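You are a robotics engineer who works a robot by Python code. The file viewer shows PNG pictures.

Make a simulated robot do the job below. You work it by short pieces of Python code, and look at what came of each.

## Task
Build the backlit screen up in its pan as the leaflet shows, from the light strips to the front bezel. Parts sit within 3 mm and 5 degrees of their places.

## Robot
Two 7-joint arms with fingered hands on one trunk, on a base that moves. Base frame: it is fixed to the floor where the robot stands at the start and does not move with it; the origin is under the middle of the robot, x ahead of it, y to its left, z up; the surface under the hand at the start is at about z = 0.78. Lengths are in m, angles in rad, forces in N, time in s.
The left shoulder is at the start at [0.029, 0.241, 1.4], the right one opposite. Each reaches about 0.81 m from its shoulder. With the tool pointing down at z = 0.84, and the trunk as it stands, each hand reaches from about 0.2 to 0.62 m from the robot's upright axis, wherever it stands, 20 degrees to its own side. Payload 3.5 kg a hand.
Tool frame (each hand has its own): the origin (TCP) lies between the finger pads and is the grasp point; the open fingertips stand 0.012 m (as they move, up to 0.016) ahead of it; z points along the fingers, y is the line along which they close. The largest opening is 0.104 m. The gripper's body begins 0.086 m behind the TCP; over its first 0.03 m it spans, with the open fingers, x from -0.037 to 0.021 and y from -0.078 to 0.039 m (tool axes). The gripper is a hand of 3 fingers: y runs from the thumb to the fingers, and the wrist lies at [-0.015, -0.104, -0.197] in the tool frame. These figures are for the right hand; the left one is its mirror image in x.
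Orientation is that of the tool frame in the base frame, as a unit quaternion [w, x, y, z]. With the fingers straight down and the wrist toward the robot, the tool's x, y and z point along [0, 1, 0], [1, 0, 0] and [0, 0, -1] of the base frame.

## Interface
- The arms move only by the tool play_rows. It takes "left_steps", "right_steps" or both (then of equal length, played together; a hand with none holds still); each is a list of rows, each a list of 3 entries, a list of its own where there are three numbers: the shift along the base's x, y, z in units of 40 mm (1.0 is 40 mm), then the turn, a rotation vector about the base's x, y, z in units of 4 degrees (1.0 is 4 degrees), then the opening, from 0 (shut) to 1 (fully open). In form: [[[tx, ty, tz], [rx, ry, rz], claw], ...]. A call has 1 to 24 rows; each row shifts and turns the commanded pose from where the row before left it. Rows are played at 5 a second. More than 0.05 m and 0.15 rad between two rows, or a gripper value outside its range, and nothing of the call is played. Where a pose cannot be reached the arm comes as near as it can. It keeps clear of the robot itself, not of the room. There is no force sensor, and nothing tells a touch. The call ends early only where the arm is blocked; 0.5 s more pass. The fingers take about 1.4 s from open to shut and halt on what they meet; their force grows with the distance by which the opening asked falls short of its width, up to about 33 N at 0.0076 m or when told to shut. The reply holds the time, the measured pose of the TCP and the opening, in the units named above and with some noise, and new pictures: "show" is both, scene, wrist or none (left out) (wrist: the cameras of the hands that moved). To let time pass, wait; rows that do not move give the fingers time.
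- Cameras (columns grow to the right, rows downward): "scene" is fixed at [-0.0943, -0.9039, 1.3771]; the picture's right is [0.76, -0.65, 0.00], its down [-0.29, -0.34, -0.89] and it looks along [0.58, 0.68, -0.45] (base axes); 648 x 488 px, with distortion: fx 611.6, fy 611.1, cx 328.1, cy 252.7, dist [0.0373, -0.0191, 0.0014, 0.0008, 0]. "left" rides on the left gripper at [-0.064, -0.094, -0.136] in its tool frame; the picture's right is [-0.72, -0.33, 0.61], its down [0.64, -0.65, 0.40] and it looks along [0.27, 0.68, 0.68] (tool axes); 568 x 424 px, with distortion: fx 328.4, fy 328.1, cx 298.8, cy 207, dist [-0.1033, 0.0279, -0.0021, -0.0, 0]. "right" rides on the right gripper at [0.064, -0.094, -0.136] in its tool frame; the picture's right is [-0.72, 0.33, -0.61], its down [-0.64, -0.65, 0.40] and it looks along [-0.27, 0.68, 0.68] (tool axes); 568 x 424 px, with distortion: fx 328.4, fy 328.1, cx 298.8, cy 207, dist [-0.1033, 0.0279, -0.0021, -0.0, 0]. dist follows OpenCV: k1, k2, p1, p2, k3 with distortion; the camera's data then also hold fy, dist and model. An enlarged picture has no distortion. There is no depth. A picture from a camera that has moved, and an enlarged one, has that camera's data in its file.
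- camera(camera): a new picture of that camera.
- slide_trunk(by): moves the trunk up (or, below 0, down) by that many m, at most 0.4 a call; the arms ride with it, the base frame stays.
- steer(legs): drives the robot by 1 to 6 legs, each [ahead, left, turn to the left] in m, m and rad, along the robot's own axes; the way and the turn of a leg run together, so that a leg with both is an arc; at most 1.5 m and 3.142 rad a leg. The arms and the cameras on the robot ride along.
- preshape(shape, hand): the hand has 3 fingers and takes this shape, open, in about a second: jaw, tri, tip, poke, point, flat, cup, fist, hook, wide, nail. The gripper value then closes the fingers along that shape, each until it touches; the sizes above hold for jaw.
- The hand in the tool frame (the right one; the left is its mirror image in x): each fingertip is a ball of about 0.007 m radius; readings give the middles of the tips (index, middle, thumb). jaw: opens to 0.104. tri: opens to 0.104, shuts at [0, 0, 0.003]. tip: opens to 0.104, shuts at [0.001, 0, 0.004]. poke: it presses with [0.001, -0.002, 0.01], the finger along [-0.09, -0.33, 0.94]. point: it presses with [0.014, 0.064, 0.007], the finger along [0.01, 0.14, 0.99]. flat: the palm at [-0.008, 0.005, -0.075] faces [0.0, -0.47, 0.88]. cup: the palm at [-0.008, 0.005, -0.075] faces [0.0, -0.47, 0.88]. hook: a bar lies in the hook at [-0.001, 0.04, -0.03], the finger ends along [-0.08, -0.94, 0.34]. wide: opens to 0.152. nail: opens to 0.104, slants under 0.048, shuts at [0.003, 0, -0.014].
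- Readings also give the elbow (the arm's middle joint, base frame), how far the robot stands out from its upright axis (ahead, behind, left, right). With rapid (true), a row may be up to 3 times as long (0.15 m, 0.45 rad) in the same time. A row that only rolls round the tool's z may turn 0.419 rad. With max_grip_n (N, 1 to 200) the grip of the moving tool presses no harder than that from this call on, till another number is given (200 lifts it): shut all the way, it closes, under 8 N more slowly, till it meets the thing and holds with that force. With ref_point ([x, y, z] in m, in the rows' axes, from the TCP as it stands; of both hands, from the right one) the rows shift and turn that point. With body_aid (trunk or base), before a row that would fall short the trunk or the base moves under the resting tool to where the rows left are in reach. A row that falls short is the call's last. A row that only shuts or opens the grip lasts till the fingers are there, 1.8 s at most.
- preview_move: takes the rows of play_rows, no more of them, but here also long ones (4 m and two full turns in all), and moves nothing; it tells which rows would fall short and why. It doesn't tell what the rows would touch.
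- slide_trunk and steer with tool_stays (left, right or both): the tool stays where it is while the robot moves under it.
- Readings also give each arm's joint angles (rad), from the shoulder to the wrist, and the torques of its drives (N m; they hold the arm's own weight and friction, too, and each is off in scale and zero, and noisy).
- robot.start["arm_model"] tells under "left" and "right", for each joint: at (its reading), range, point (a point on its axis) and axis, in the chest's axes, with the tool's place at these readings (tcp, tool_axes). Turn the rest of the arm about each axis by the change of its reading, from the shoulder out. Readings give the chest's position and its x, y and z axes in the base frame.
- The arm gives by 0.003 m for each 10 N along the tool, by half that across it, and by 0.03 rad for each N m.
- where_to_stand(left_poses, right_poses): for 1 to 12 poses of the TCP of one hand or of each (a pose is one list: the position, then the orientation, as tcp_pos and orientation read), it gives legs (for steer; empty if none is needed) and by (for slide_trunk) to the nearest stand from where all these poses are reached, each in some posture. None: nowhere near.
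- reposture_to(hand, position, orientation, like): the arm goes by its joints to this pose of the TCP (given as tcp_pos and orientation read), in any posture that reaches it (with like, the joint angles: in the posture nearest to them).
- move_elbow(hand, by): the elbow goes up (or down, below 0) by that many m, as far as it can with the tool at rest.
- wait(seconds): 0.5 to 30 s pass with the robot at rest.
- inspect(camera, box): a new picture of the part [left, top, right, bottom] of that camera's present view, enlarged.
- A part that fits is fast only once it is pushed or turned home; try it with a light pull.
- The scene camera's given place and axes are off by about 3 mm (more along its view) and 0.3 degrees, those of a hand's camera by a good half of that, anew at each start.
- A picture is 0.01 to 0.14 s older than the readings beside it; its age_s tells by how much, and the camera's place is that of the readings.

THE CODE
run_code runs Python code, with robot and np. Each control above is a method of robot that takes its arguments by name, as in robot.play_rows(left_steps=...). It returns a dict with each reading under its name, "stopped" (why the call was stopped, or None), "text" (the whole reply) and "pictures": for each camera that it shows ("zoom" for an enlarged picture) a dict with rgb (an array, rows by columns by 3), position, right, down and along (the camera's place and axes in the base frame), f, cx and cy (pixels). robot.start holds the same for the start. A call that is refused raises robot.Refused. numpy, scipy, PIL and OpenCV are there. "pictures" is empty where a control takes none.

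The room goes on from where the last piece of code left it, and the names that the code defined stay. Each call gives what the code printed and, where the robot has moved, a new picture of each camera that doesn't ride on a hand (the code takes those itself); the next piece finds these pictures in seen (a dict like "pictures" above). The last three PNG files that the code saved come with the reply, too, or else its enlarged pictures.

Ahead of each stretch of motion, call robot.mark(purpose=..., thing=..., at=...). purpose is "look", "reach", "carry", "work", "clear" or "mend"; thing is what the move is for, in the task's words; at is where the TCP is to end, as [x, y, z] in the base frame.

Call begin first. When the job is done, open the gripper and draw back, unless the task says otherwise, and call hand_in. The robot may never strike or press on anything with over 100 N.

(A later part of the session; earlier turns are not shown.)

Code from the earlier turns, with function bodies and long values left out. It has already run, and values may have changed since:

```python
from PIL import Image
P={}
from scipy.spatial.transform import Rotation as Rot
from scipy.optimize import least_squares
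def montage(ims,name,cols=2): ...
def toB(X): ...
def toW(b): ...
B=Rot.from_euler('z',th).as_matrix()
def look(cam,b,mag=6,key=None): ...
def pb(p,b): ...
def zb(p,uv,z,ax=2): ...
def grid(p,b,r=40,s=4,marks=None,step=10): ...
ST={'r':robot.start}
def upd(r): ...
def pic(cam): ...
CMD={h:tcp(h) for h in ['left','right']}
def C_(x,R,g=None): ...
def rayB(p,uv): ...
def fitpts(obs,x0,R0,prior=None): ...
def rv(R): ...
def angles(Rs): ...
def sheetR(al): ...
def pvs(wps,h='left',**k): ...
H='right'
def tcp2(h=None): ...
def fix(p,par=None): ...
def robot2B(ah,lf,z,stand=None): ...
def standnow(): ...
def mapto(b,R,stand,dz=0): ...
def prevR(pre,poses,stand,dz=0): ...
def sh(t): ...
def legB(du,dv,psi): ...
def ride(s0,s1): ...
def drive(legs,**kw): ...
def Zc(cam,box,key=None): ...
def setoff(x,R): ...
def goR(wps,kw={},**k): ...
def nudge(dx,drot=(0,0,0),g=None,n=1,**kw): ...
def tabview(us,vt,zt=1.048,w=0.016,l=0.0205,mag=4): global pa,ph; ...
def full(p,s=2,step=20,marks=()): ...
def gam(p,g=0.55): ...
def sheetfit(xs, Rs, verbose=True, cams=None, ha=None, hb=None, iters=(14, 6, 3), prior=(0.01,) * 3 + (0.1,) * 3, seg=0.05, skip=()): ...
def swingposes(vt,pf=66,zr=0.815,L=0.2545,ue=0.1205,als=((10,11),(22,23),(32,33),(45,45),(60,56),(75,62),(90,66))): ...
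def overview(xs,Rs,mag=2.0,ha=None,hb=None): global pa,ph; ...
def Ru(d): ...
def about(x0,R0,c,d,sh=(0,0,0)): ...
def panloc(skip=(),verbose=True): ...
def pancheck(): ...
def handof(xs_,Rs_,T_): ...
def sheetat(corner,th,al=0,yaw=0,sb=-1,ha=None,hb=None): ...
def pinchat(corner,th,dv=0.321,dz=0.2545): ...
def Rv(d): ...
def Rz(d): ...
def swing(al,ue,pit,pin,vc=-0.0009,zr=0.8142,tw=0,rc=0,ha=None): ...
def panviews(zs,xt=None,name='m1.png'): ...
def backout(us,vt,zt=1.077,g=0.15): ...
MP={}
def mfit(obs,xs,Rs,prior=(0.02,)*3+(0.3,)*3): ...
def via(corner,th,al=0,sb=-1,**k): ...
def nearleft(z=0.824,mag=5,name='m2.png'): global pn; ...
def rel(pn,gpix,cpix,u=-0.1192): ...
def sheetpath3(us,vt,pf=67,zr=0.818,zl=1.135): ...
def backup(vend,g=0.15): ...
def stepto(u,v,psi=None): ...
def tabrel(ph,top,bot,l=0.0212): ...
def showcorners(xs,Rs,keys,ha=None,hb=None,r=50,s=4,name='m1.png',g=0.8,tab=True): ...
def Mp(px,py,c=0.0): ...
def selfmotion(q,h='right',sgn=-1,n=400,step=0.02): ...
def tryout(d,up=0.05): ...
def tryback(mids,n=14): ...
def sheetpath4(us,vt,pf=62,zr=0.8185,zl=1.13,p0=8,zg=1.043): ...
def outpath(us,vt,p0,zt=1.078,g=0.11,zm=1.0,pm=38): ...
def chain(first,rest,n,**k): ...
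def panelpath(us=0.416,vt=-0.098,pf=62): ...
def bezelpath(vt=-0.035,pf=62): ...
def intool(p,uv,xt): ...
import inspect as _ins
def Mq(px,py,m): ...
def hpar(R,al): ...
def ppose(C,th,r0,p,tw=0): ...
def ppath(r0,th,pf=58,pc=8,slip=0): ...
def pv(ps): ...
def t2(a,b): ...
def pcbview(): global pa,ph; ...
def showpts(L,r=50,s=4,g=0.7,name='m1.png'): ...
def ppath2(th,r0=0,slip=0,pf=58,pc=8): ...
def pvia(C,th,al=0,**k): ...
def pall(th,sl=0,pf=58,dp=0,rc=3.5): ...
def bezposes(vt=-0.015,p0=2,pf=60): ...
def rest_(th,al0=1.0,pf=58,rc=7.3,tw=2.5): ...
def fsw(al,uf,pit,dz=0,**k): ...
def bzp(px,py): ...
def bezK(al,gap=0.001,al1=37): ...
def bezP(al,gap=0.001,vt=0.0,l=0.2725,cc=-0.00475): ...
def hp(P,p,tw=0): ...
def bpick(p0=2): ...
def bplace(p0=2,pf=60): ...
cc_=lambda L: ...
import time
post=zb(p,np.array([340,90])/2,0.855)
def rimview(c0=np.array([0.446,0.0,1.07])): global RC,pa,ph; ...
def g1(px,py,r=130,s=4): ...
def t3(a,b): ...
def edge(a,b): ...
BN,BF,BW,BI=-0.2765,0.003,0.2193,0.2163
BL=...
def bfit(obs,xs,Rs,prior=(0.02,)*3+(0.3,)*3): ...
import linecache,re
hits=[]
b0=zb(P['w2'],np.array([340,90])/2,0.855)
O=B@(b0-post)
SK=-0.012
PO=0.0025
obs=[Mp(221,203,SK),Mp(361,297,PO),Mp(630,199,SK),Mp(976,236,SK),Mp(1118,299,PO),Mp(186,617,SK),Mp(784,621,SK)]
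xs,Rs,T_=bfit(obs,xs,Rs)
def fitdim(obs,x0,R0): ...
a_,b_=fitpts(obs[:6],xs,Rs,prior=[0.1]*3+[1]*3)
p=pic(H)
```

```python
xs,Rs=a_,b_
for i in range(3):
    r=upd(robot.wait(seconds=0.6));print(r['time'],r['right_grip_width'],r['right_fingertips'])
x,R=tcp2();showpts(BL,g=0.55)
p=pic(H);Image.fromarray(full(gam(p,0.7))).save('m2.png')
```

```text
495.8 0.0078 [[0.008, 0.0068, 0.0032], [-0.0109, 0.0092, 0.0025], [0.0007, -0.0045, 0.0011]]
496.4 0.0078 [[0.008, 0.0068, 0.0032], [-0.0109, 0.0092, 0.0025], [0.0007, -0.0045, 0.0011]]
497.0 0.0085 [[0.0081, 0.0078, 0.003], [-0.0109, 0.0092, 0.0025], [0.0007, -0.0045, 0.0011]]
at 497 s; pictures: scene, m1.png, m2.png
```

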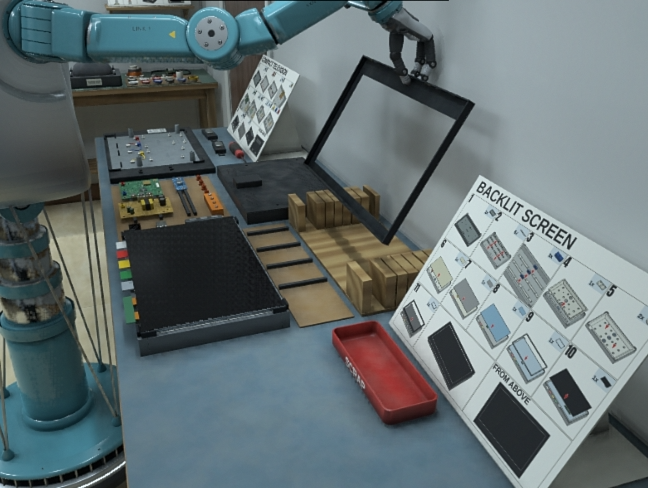

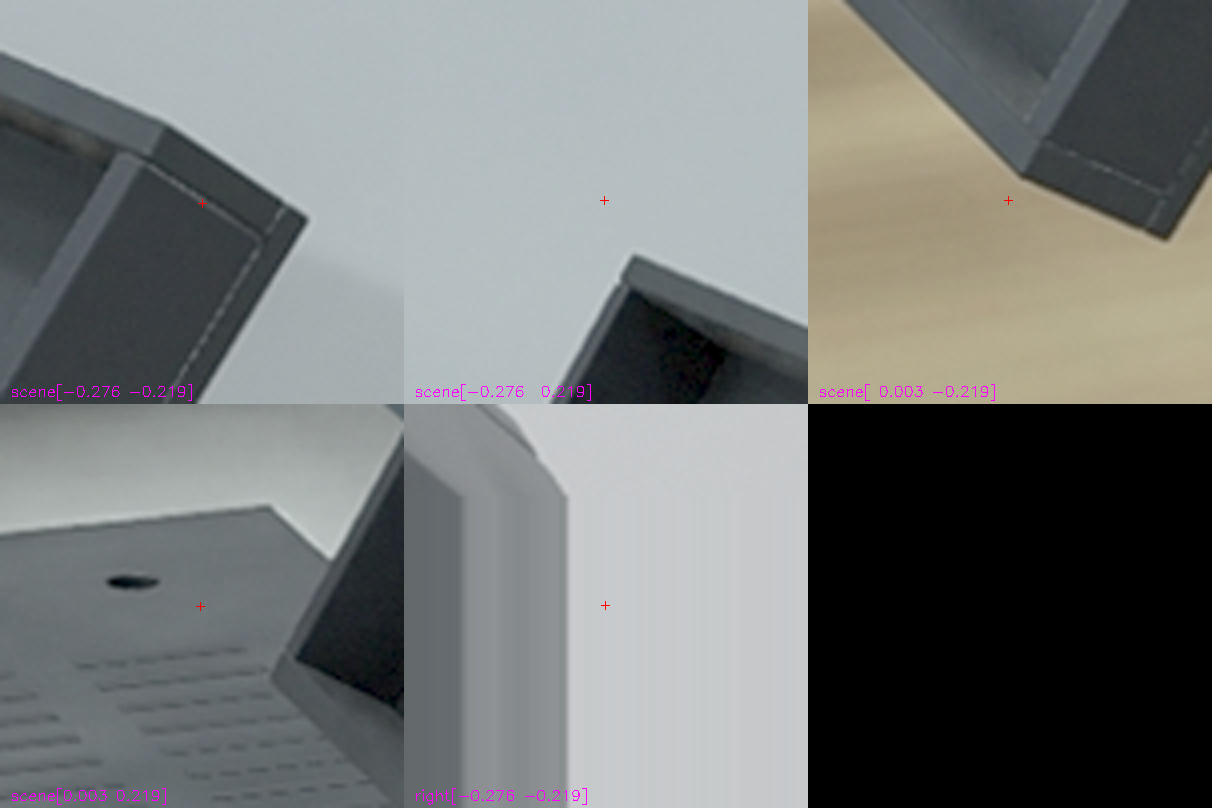

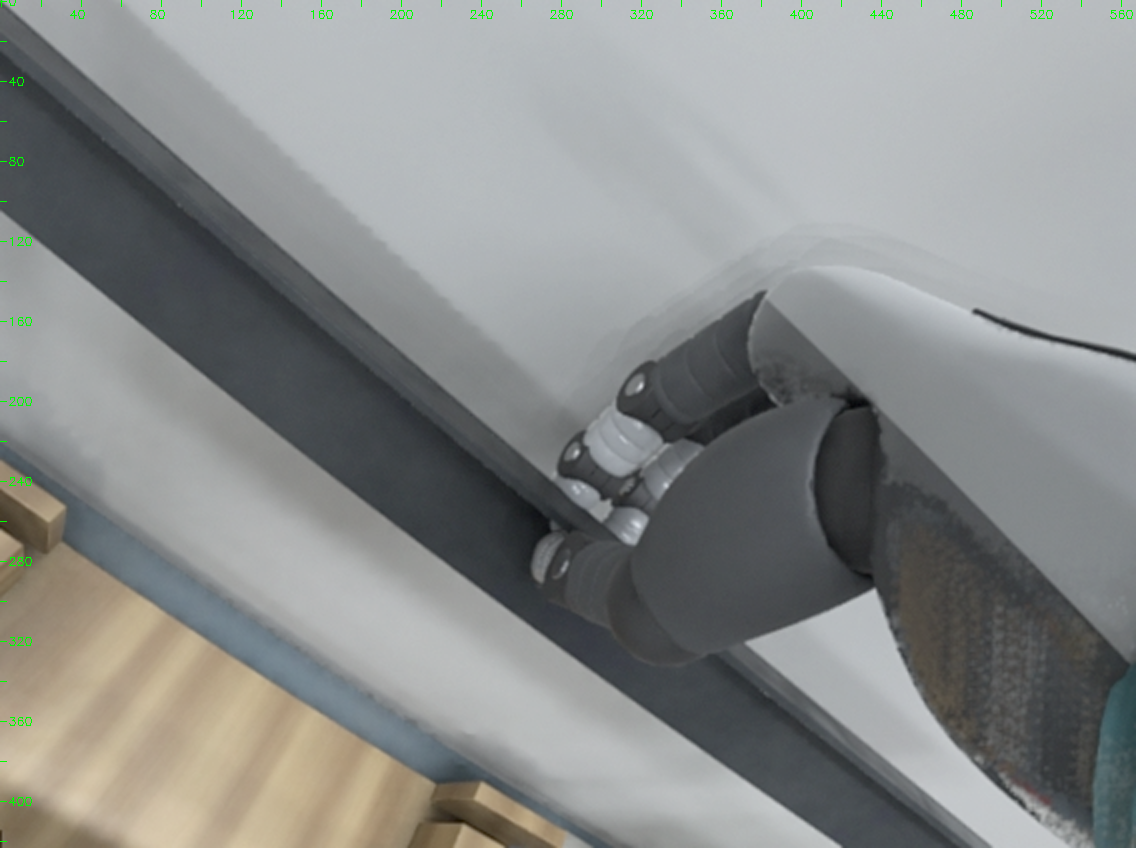

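```python
obs=[Mp(163,122,SK),Mp(309,218,PO),Mp(634,254,SK),Mp(1022,176,SK),Mp(1168,241,PO),Mp(270,678,SK)]
xs,Rs,T_=bfit(obs,xs,Rs,prior=(0.05,)*3+(1,)*3)
Image.fromarray(full(gam(p,0.7),marks=[pb(p,xs+Rs@[aa,bb,cc2]) for aa,cc2 in((BN,SK),(-0.24,0)) for bb in np.arange(-0.2193,0.2,0.04)])).save('m2.png')
ims=[];ims2=[]
for i in range(4):
    r=upd(robot.wait(seconds=0.5))
    for L,m in((ims,[BF,BW,SK]),(ims2,[BF,-BW,SK])):
        cc=xs+Rs@m;q=look('scene',cc,key='w');L.append(grid(gam(q,0.6),cc,50,3,marks=[pb(q,cc)],step=20))
montage(ims+ims2,'m1.png',cols=4)
```

```text
fit res mm [0.16 0.08 0.08 0.11 0.03 0.07]
sheet [0.3093 0.0017 0.9187] (np.float64(-30.97), array([ 1.33, -0.01,  0.34])) pinch in sheet mm [-263.7    3.     0. ] turn in hand [ 1.38 32.98  0.78]
far right tip [ 0.3003 -0.2148  0.9199]
far left tip [0.2977 0.2177 0.9299]
near right [ 0.4426 -0.2224  1.1568]
near left [0.44  0.216 1.167]
tips in bezel mm [[-268.2, 11.1, 6.4], [-269.8, -7.9, 7.0], [-263.2, 3.8, -5.1]]
at 499 s; pictures: scene, m2.png, m1.png
```

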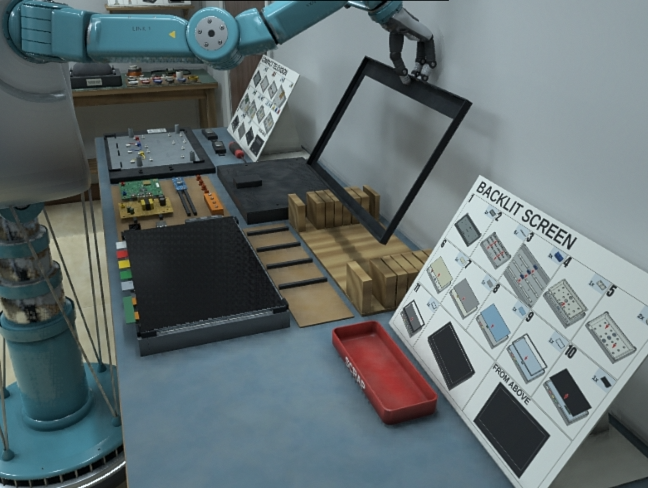

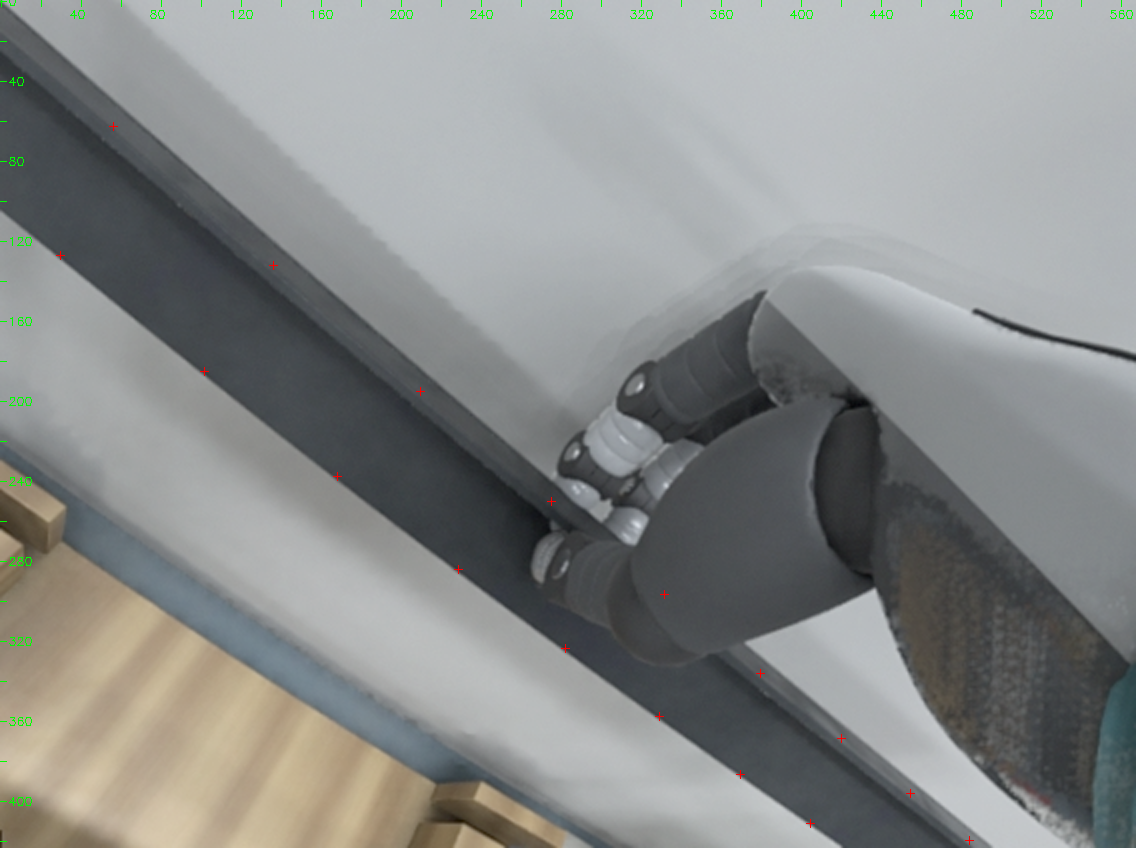

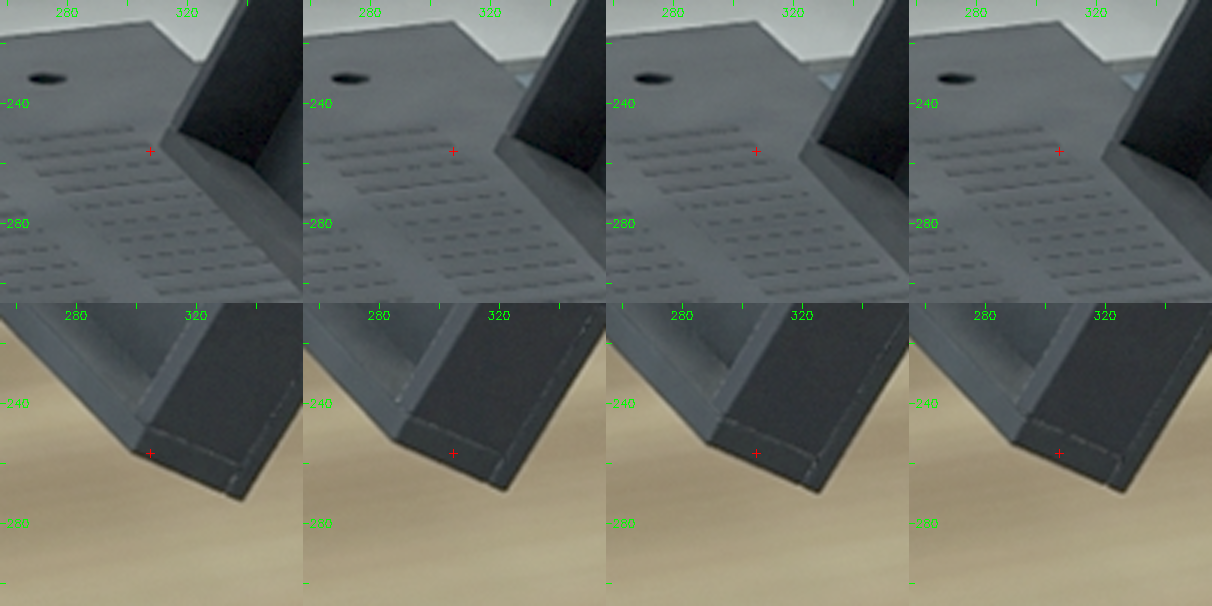

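```python
x,R=tcp2();setoff(x,R)
def bh(al,p,gap=0.001,da=0,dz=0,du=0,vt=0.002):
    f=np.clip((33-(p-al))/53,0,1.2);P_=bezP(al,gap,vt=vt,l=0.2637-0.0037*f+da,cc=-0.005*f)+[du,0,dz];return hp(P_,p)
def bplace2(pf,pm=None):
    pm=pm or pf
    L=[bh(7,40,du=0.05,dz=0.06),bh(12,45,du=0.012,dz=0.02),bh(15,48,du=0.01),bh(25,min(57,pm)),bh(37,min(66,pm)),bh(50,pm),bh(62,pm),bh(75,pf),bh(83,pf),bh(85,pf,da=0.015),bh(90,pf,da=0.015)]
    L.append((L[-1][0]+[-0.022,0,0],L[-1][1]));return L
pre=cc_([hp([0.33,0,1.16],30),hp([0.24,-0.04,1.15],38)])
t0=time.time()
for u,v in((-0.353,0.366),(-0.38,0.44),(-0.38,0.48),(-0.42,0.44),(-0.42,0.48),(-0.46,0.44),(-0.46,0.48),(-0.5,0.42)):
    print(u,v,[sh(prevR(pre,cc_(bplace2(pf)),(u,v,27.7),dz)) for dz in(0,-0.08) for pf in(62,68,75)])
print(time.time()-t0)
```

```text
-0.353 0.366 ['4:j4 at', '4:j4 at', '4:j4 at', '4:j4 at', '4:j4 at', '4:j4 at']
-0.38 0.44 ['ok', 'ok', 'ok', 'ok', 'ok', '14:selfm']
-0.38 0.48 ['ok', 'ok', '14:j6 at', 'ok', 'ok', 'ok']
-0.42 0.44 ['ok', 'ok', 'ok', 'ok', 'ok', 'ok']
-0.42 0.48 ['ok', 'ok', 'ok', 'ok', 'ok', 'ok']
-0.46 0.44 ['ok', 'ok', 'ok', 'ok', 'ok', 'ok']
-0.46 0.48 ['ok', 'ok', 'ok', 'ok', 'ok', 'ok']
-0.5 0.42 ['ok', 'ok', 'ok', 'ok', 'ok', 'ok']
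15.094357013702393
at 499 s; pictures: scene
```

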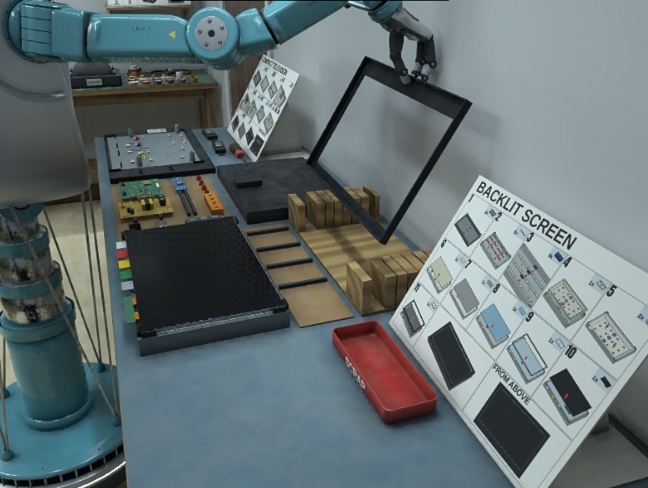

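```python
robot.mark(purpose='carry',thing='front bezel',at=list(toW([-0.147,0.0,0.821])))
w=[C_(*hp([0.36,-0.02,1.155],19)),C_(*hp([0.285,-0.06,1.15],36))]
print(pvs(w,h=H,v=0.018,w=0.055))
r=goR(w,v=0.018,w=0.055,ease=4)
print(ST['r']['right_fingertips'])
r=stepto(-0.44,0.45)
r=upd(robot.wait(seconds=2.5))
x,R=tcp2();Rs=R@T_[1];xs=x+R@T_[0];print(ST['r']['right_fingertips'],ST['r']['right_joint angles'])
showpts(BL,g=0.55)
```

```text
(13, 'every row is in reach')
right rows 15 t 502.3 at [ 0.2843 -0.0582  1.152 ] err mm [-2.05  1.95  1.51] deg [ 0.07 -0.26 -0.02] w 0.009 q [ 0.14  0.71  1.14  1.96  0.81 -1.34 -0.19]
[[0.0061, 0.0072, 0.0026], [-0.0113, 0.0081, 0.0022], [-0.0001, -0.0057, 0.0016]]
stand [-0.4343  0.4487 27.8463] 504.2 [0.386, 0.288, 0.585, 0.701]
hand [0.196  0.0246 1.1531] [  0.22 -35.97  -0.05]
[[0.0061, 0.0072, 0.0026], [-0.0113, 0.0081, 0.0022], [-0.0001, -0.0057, 0.0016]] [0.14, 0.707, 1.141, 1.957, 0.813, -1.344, -0.192]
at 507 s; pictures: scene, m1.png
```

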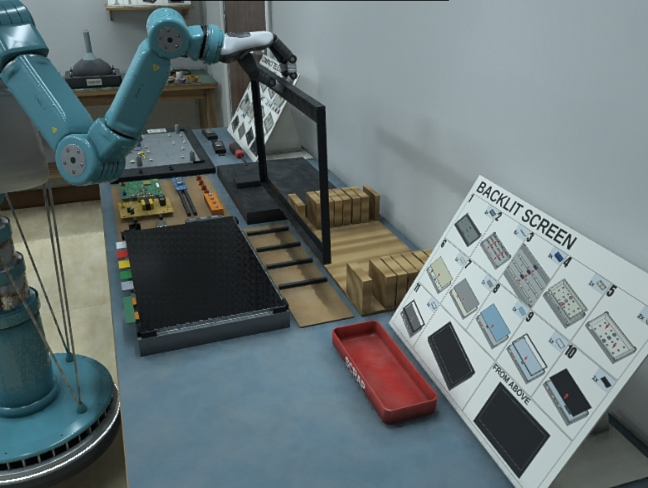

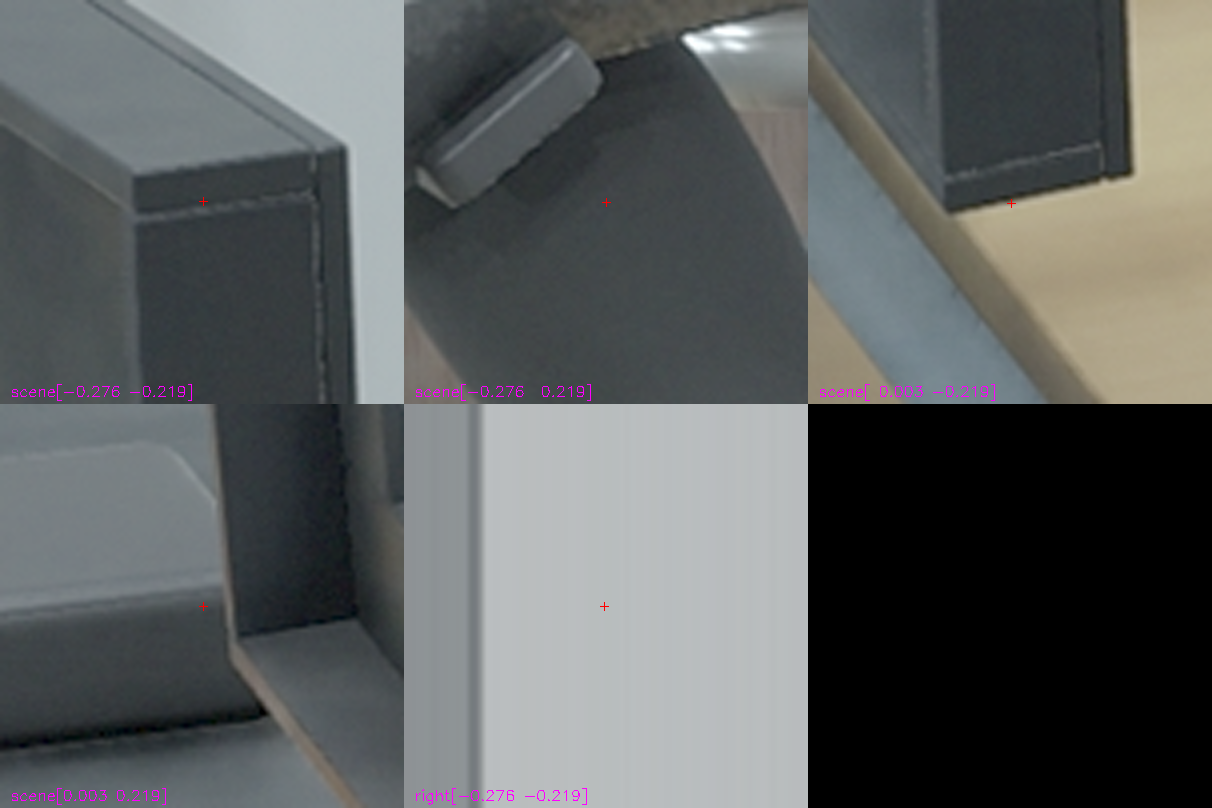

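```python
obs=[Mp(134,177,SK),Mp(347,148,PO),Mp(948,214,SK),Mp(1134,173,PO),Mp(231,657,SK)]
xs,Rs,T_=bfit(obs,xs,Rs,prior=(0.004,)*3+(0.1,)*3)
ph=pic(H);Image.fromarray(full(gam(ph,0.7),marks=[pb(ph,xs+Rs@[aa,bb,cc2]) for aa,cc2 in((BN,SK),(-0.24,0)) for bb in np.arange(-0.2193,0.2,0.04)])).save('m2.png')
overview(xs+Rs@[-0.14,0,0],Rs,mag=2.0,ha=0.14,hb=0.219)
```

```text
fit res mm [0.09 0.1  0.11 0.09 0.  ]
sheet [0.2099 0.0253 0.885 ] (np.float64(2.61), array([ 0.45, -0.  ,  0.18])) pinch in sheet mm [-265.3    1.5    0.3] turn in hand [ 0.27 33.36  0.08]
far right tip [ 0.1986 -0.1911  0.8828]
far left tip [0.1972 0.2415 0.8862]
near right [ 0.186  -0.1963  1.159 ]
near left [0.1846 0.2423 1.1624]
tips in bezel mm [[-270.0, 7.6, 5.8], [-270.9, -9.8, 6.3], [-263.8, 1.4, -5.5]]
at 507 s; pictures: m2.png, m3.png
```

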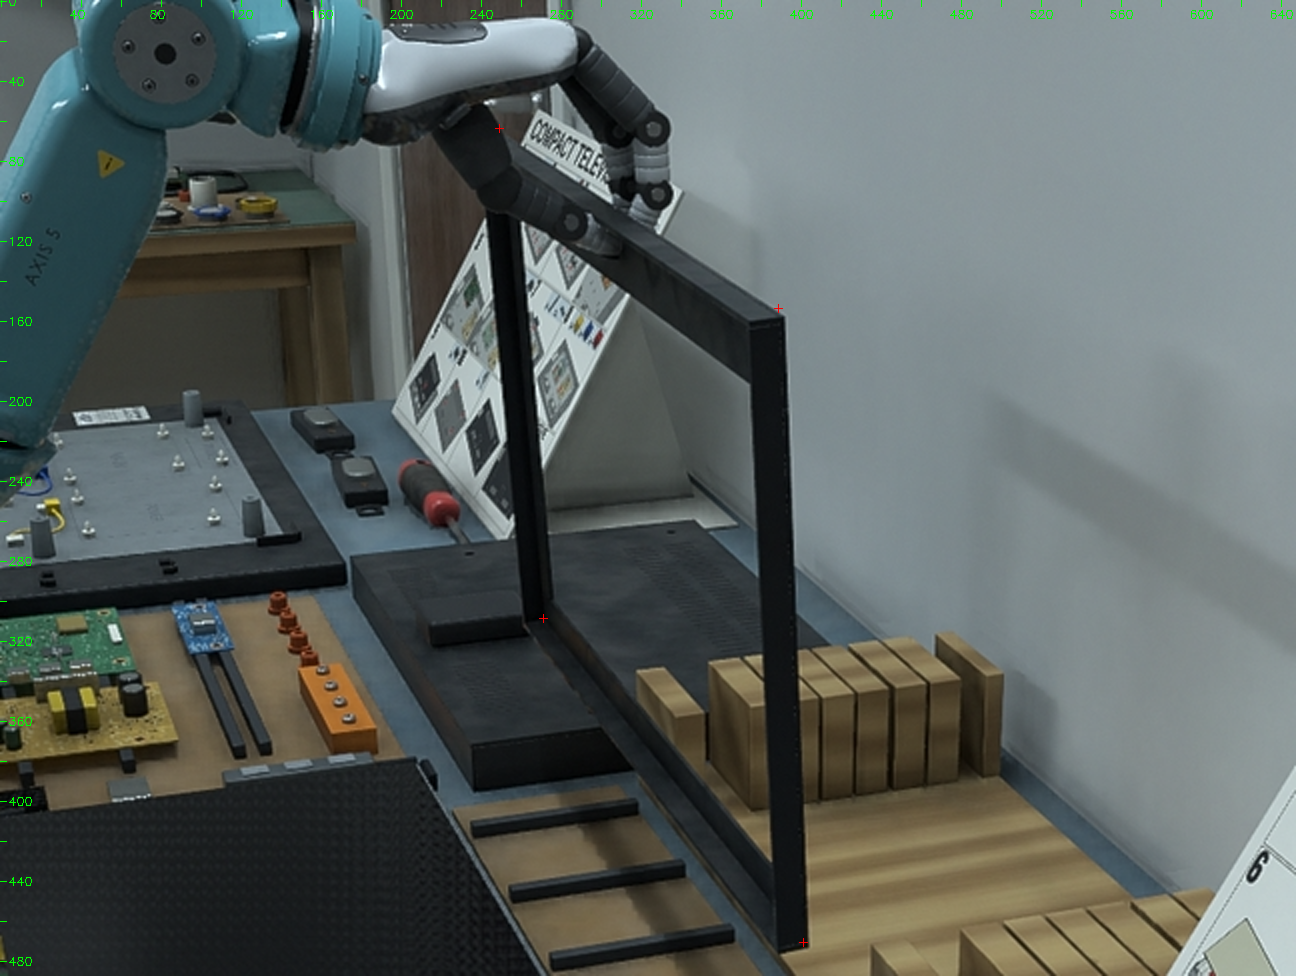

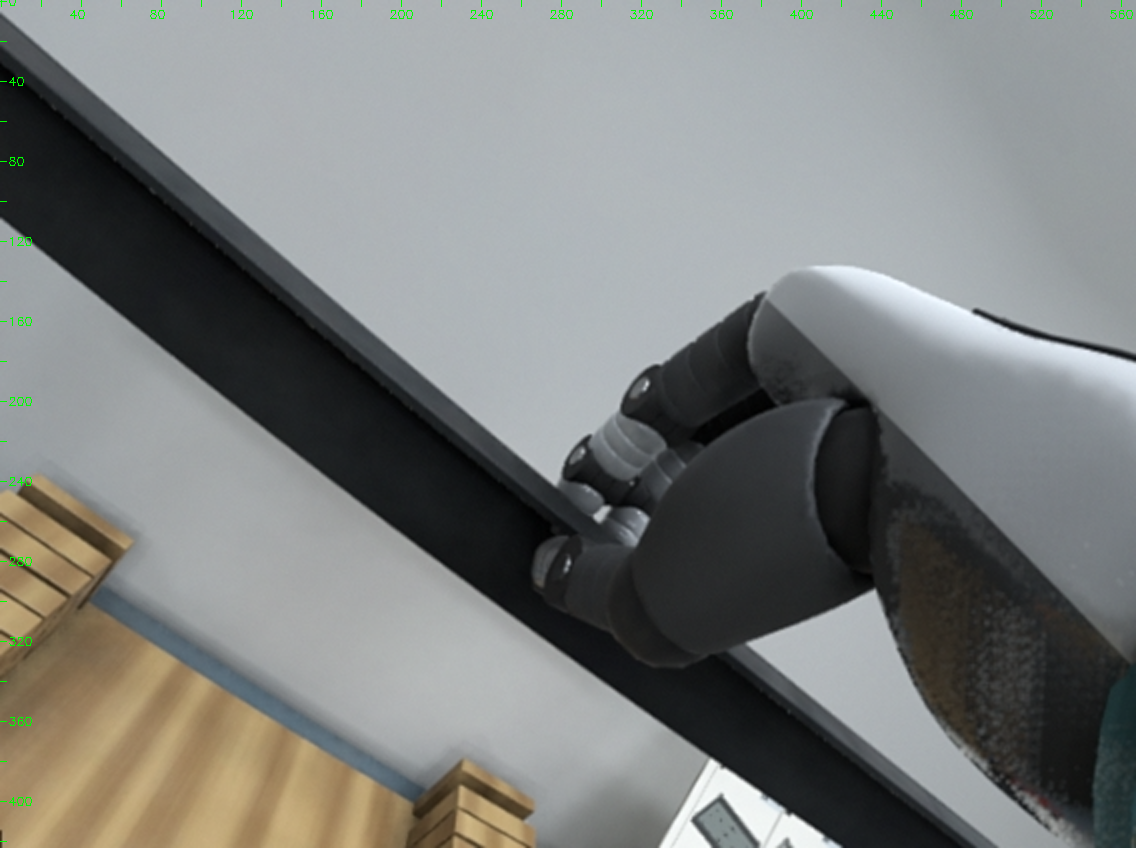

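```python
x,R=tcp2();setoff(x,R)
def bvia(tu,tz,al,v=-0.001,th=0,yaw=0):
    Rs_=Rz(yaw)@Ru(th)@sheetR(al);xs_=np.array([tu,v,tz])-Rs_@[0,0,SK]
    return C_(*handof(xs_,Rs_,T_))
w=[bvia(0.168,0.845,13,v=0.008),bvia(0.146,0.816,22),bvia(0.140,0.8045,25)]
print(chain(w,cc_(bplace2(70)[4:]),n=14))
r=goR(w,v=0.014,w=0.045,rnd=0.02,ease=5)
r=upd(robot.wait(seconds=2.0))
x,R=tcp2();Rs=R@T_[1];xs=x+R@T_[0];print(ST['r']['right_fingertips'],xs+Rs@[0,0,SK])
BL=[('scene',[BN,-BW,SK]),('scene',[BN,BW,SK]),('scene',[BF,-BW,SK+0.006]),('scene',[BF,BW,SK+0.006]),('scene',[-0.24,0.197,0])]
showpts(BL,g=0.55)
```

```text
every row is in reach
right rows 19 t 511.5 at [ 0.0373 -0.0005  1.0527] err mm [-0.81  1.15  2.09] deg [ 0.29 -0.05 -0.16] w 0.0086 q [-0.02  0.03  1.67  2.1   1.52 -1.13 -0.98]
[[0.0023, 0.0072, 0.0024], [-0.0097, 0.0066, 0.0017], [-0.0011, -0.0057, 0.0008]] [ 0.1405 -0.001   0.805 ]
at 514 s; pictures: scene, m1.png
```

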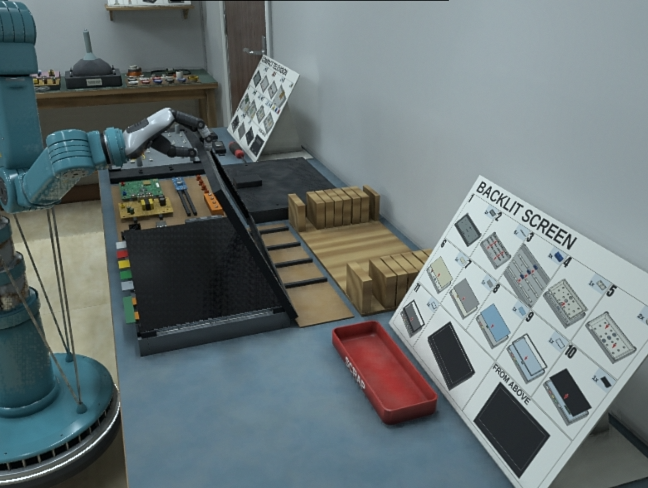

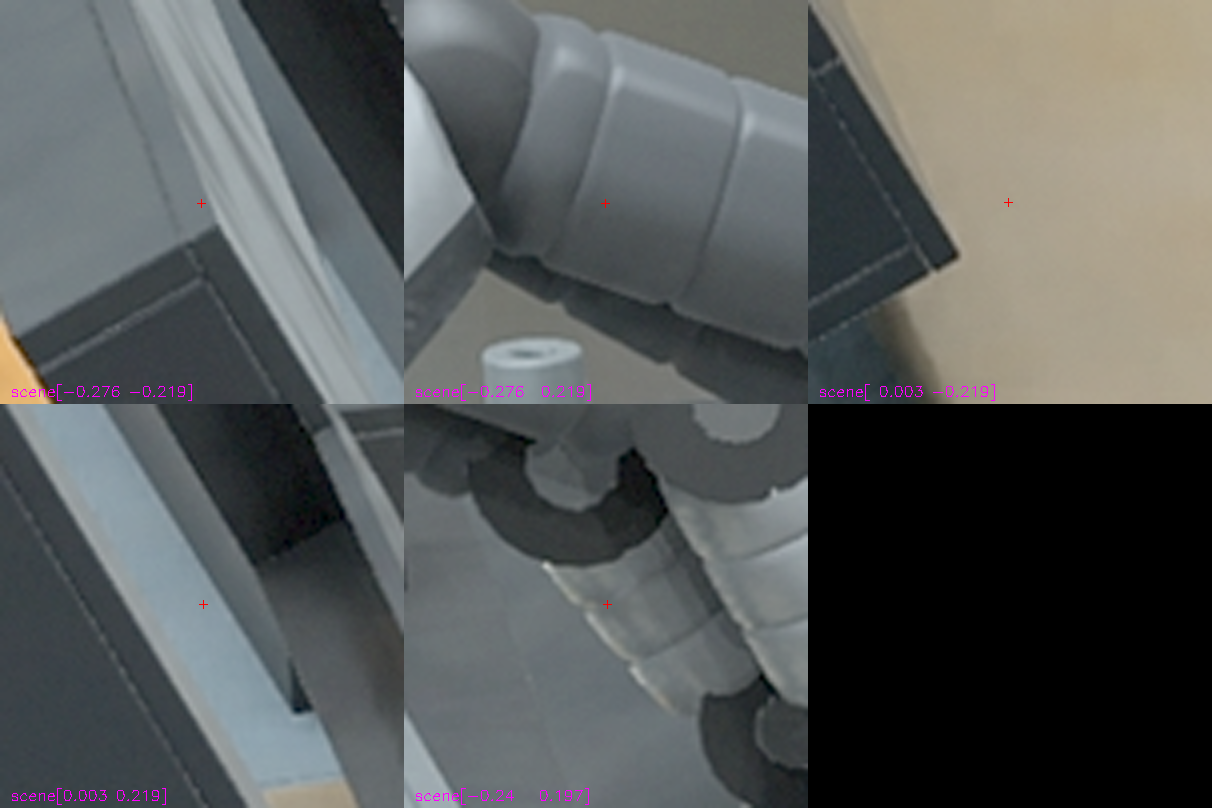

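```python
obs0=[Mp(19,338,SK),Mp(218,226,PO),Mp(960,257,PO),Mq(254,568,[0,BI,SK]),Mq(345,518,[0,BI,0])]
xs,Rs,T_=bfit(obs0,xs,Rs,prior=(0.01,)*3+(0.1,)*3)
ims=[]
for i,m in enumerate(([BF-0.008,-BW,-0.008],[-0.004,BW,-0.008])):
    cc=xs+Rs@m;q=look('scene',cc,key=('c',i));ims.append(grid(gam(q,0.55),cc,80,4,marks=[],step=20))
montage(ims,'m1.png',cols=2)
overview(xs+Rs@[-0.14,0,0],Rs,mag=2.0,ha=0.14,hb=0.219)
```

```text
fit res mm [0.12 0.13 0.04 0.92 0.92]
sheet [ 0.1507 -0.0018  0.8087] (np.float64(24.92), array([ 1.69,  0.01, -3.04])) pinch in sheet mm [-266.3    2.9    1.9] turn in hand [-0.57 33.22 -3.11]
far right tip [ 0.1284 -0.217   0.7972]
far left tip [0.1513 0.2148 0.81  ]
near right [ 0.0117 -0.2212  1.0479]
near left [0.035  0.2166 1.0609]
tips in bezel mm [[-271.1, 5.5, 7.2], [-271.5, -6.5, 7.0], [-265.4, 1.4, -4.2]]
at 514 s; pictures: m1.png, m2.png, m3.png
```

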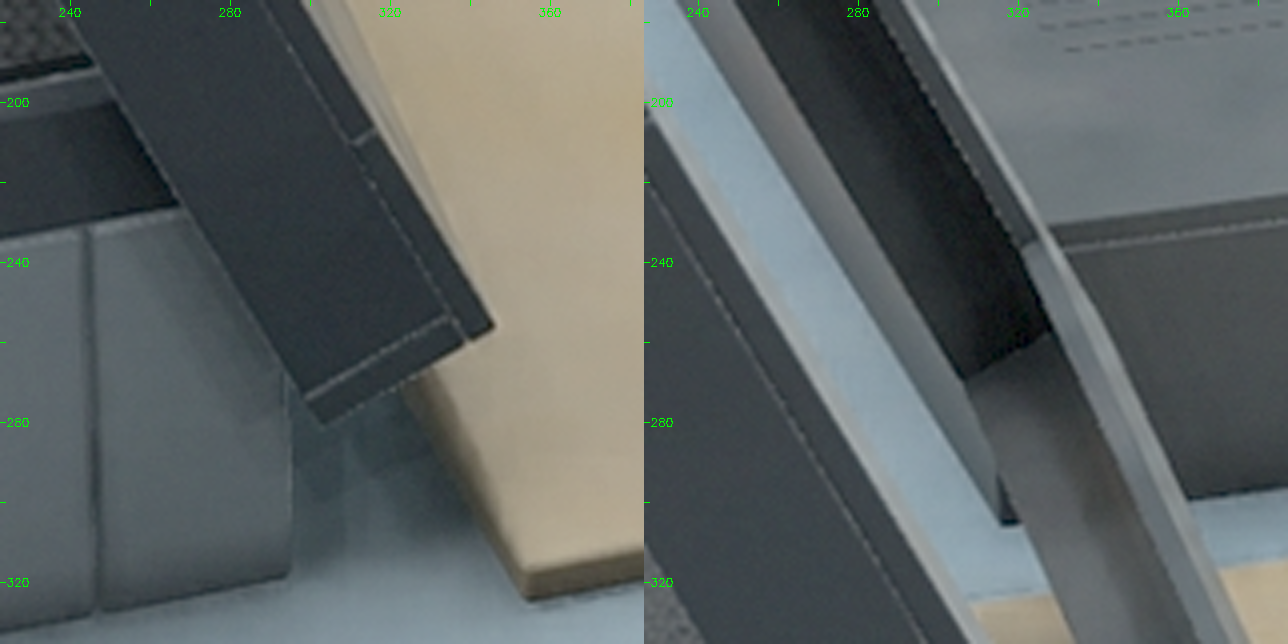

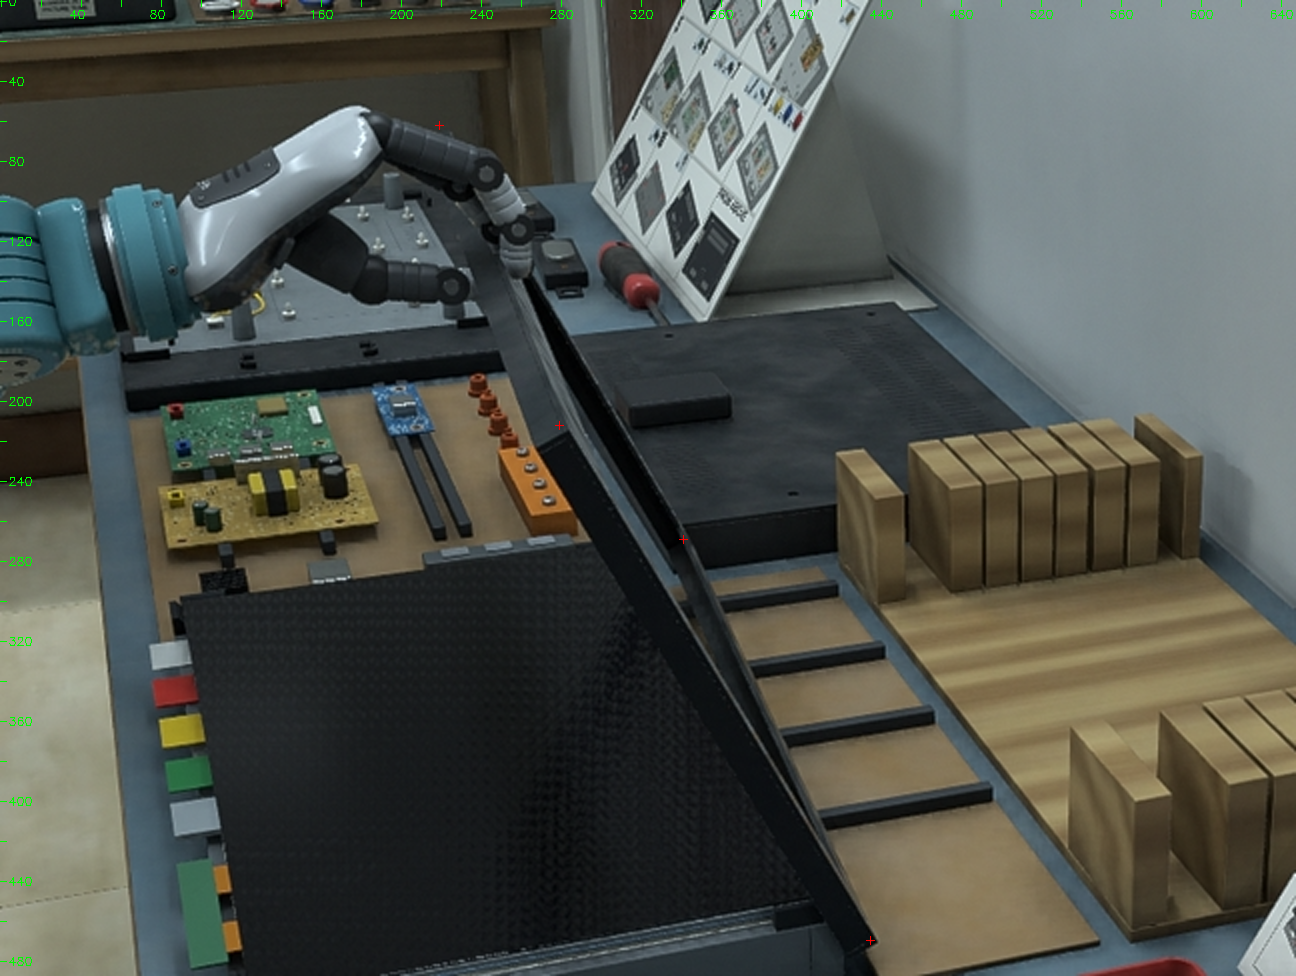

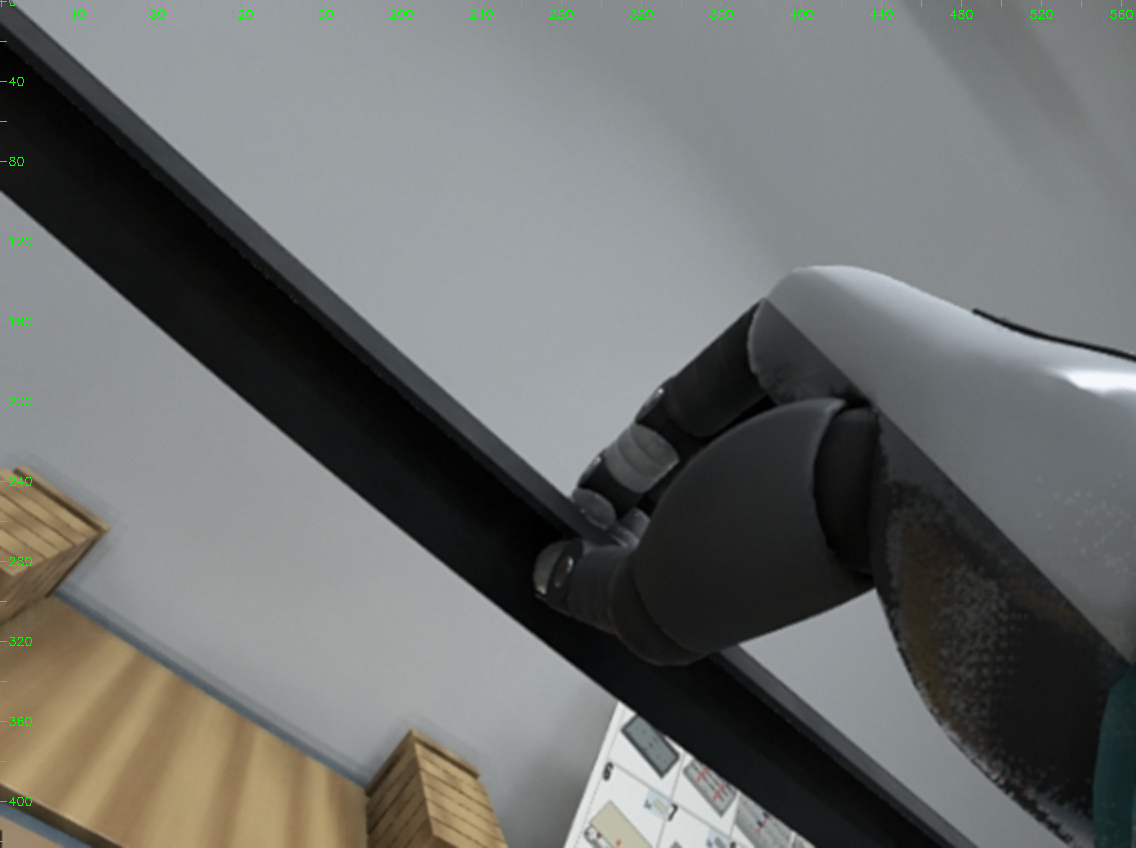

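```python
x,R=tcp2();setoff(x,R)
w=[bvia(0.1355,0.804,26.5,v=0.0005,th=0.8,yaw=-1.6),bvia(0.1290,0.8035,28,v=0.0012,th=0,yaw=0.2)]
for a in w:print(a[0]-CMD[H][0],rv(a[1]@CMD[H][1].T))
r=goR(w,n=9,rnd=0.003,ease=3.5)
r=upd(robot.wait(seconds=0.8))
x,R=tcp2();Rs=R@T_[1];xs=x+R@T_[0];print(ST['r']['right_fingertips'],xs+Rs@[0,0,SK])
BL=[('scene',[BN,-BW,SK+0.007]),('scene',[BF-0.004,-BW,SK+0.006]),('scene',[-0.006,BI,SK+0.006]),('scene',[-0.27,0.0,0]),('scene',[-0.10,BW,SK+0.006])]
showpts(BL,g=0.55);overview(xs+Rs@[-0.14,0,0],Rs,mag=2.0,ha=0.14,hb=0.219)
```

```text
[-0.0113  0.0031 -0.0026] [-0.95 -1.59  1.41]
[-0.0242  0.0038 -0.0061] [-1.76 -3.08  3.21]
right rows 9 t 515.5 at [0.0134 0.0046 1.0445] err mm [-0.43  2.4   0.01] deg [ 0.17 -0.15 -0.36] w 0.0083 q [-0.04 -0.01  1.73  2.06  1.69 -1.2  -1.13]
[[0.0023, 0.0072, 0.0024], [-0.0109, 0.0071, 0.0019], [-0.0001, -0.0072, 0.0014]] [0.1303 0.0007 0.8027]
at 516 s; pictures: scene, m1.png, m2.png, m3.png
```

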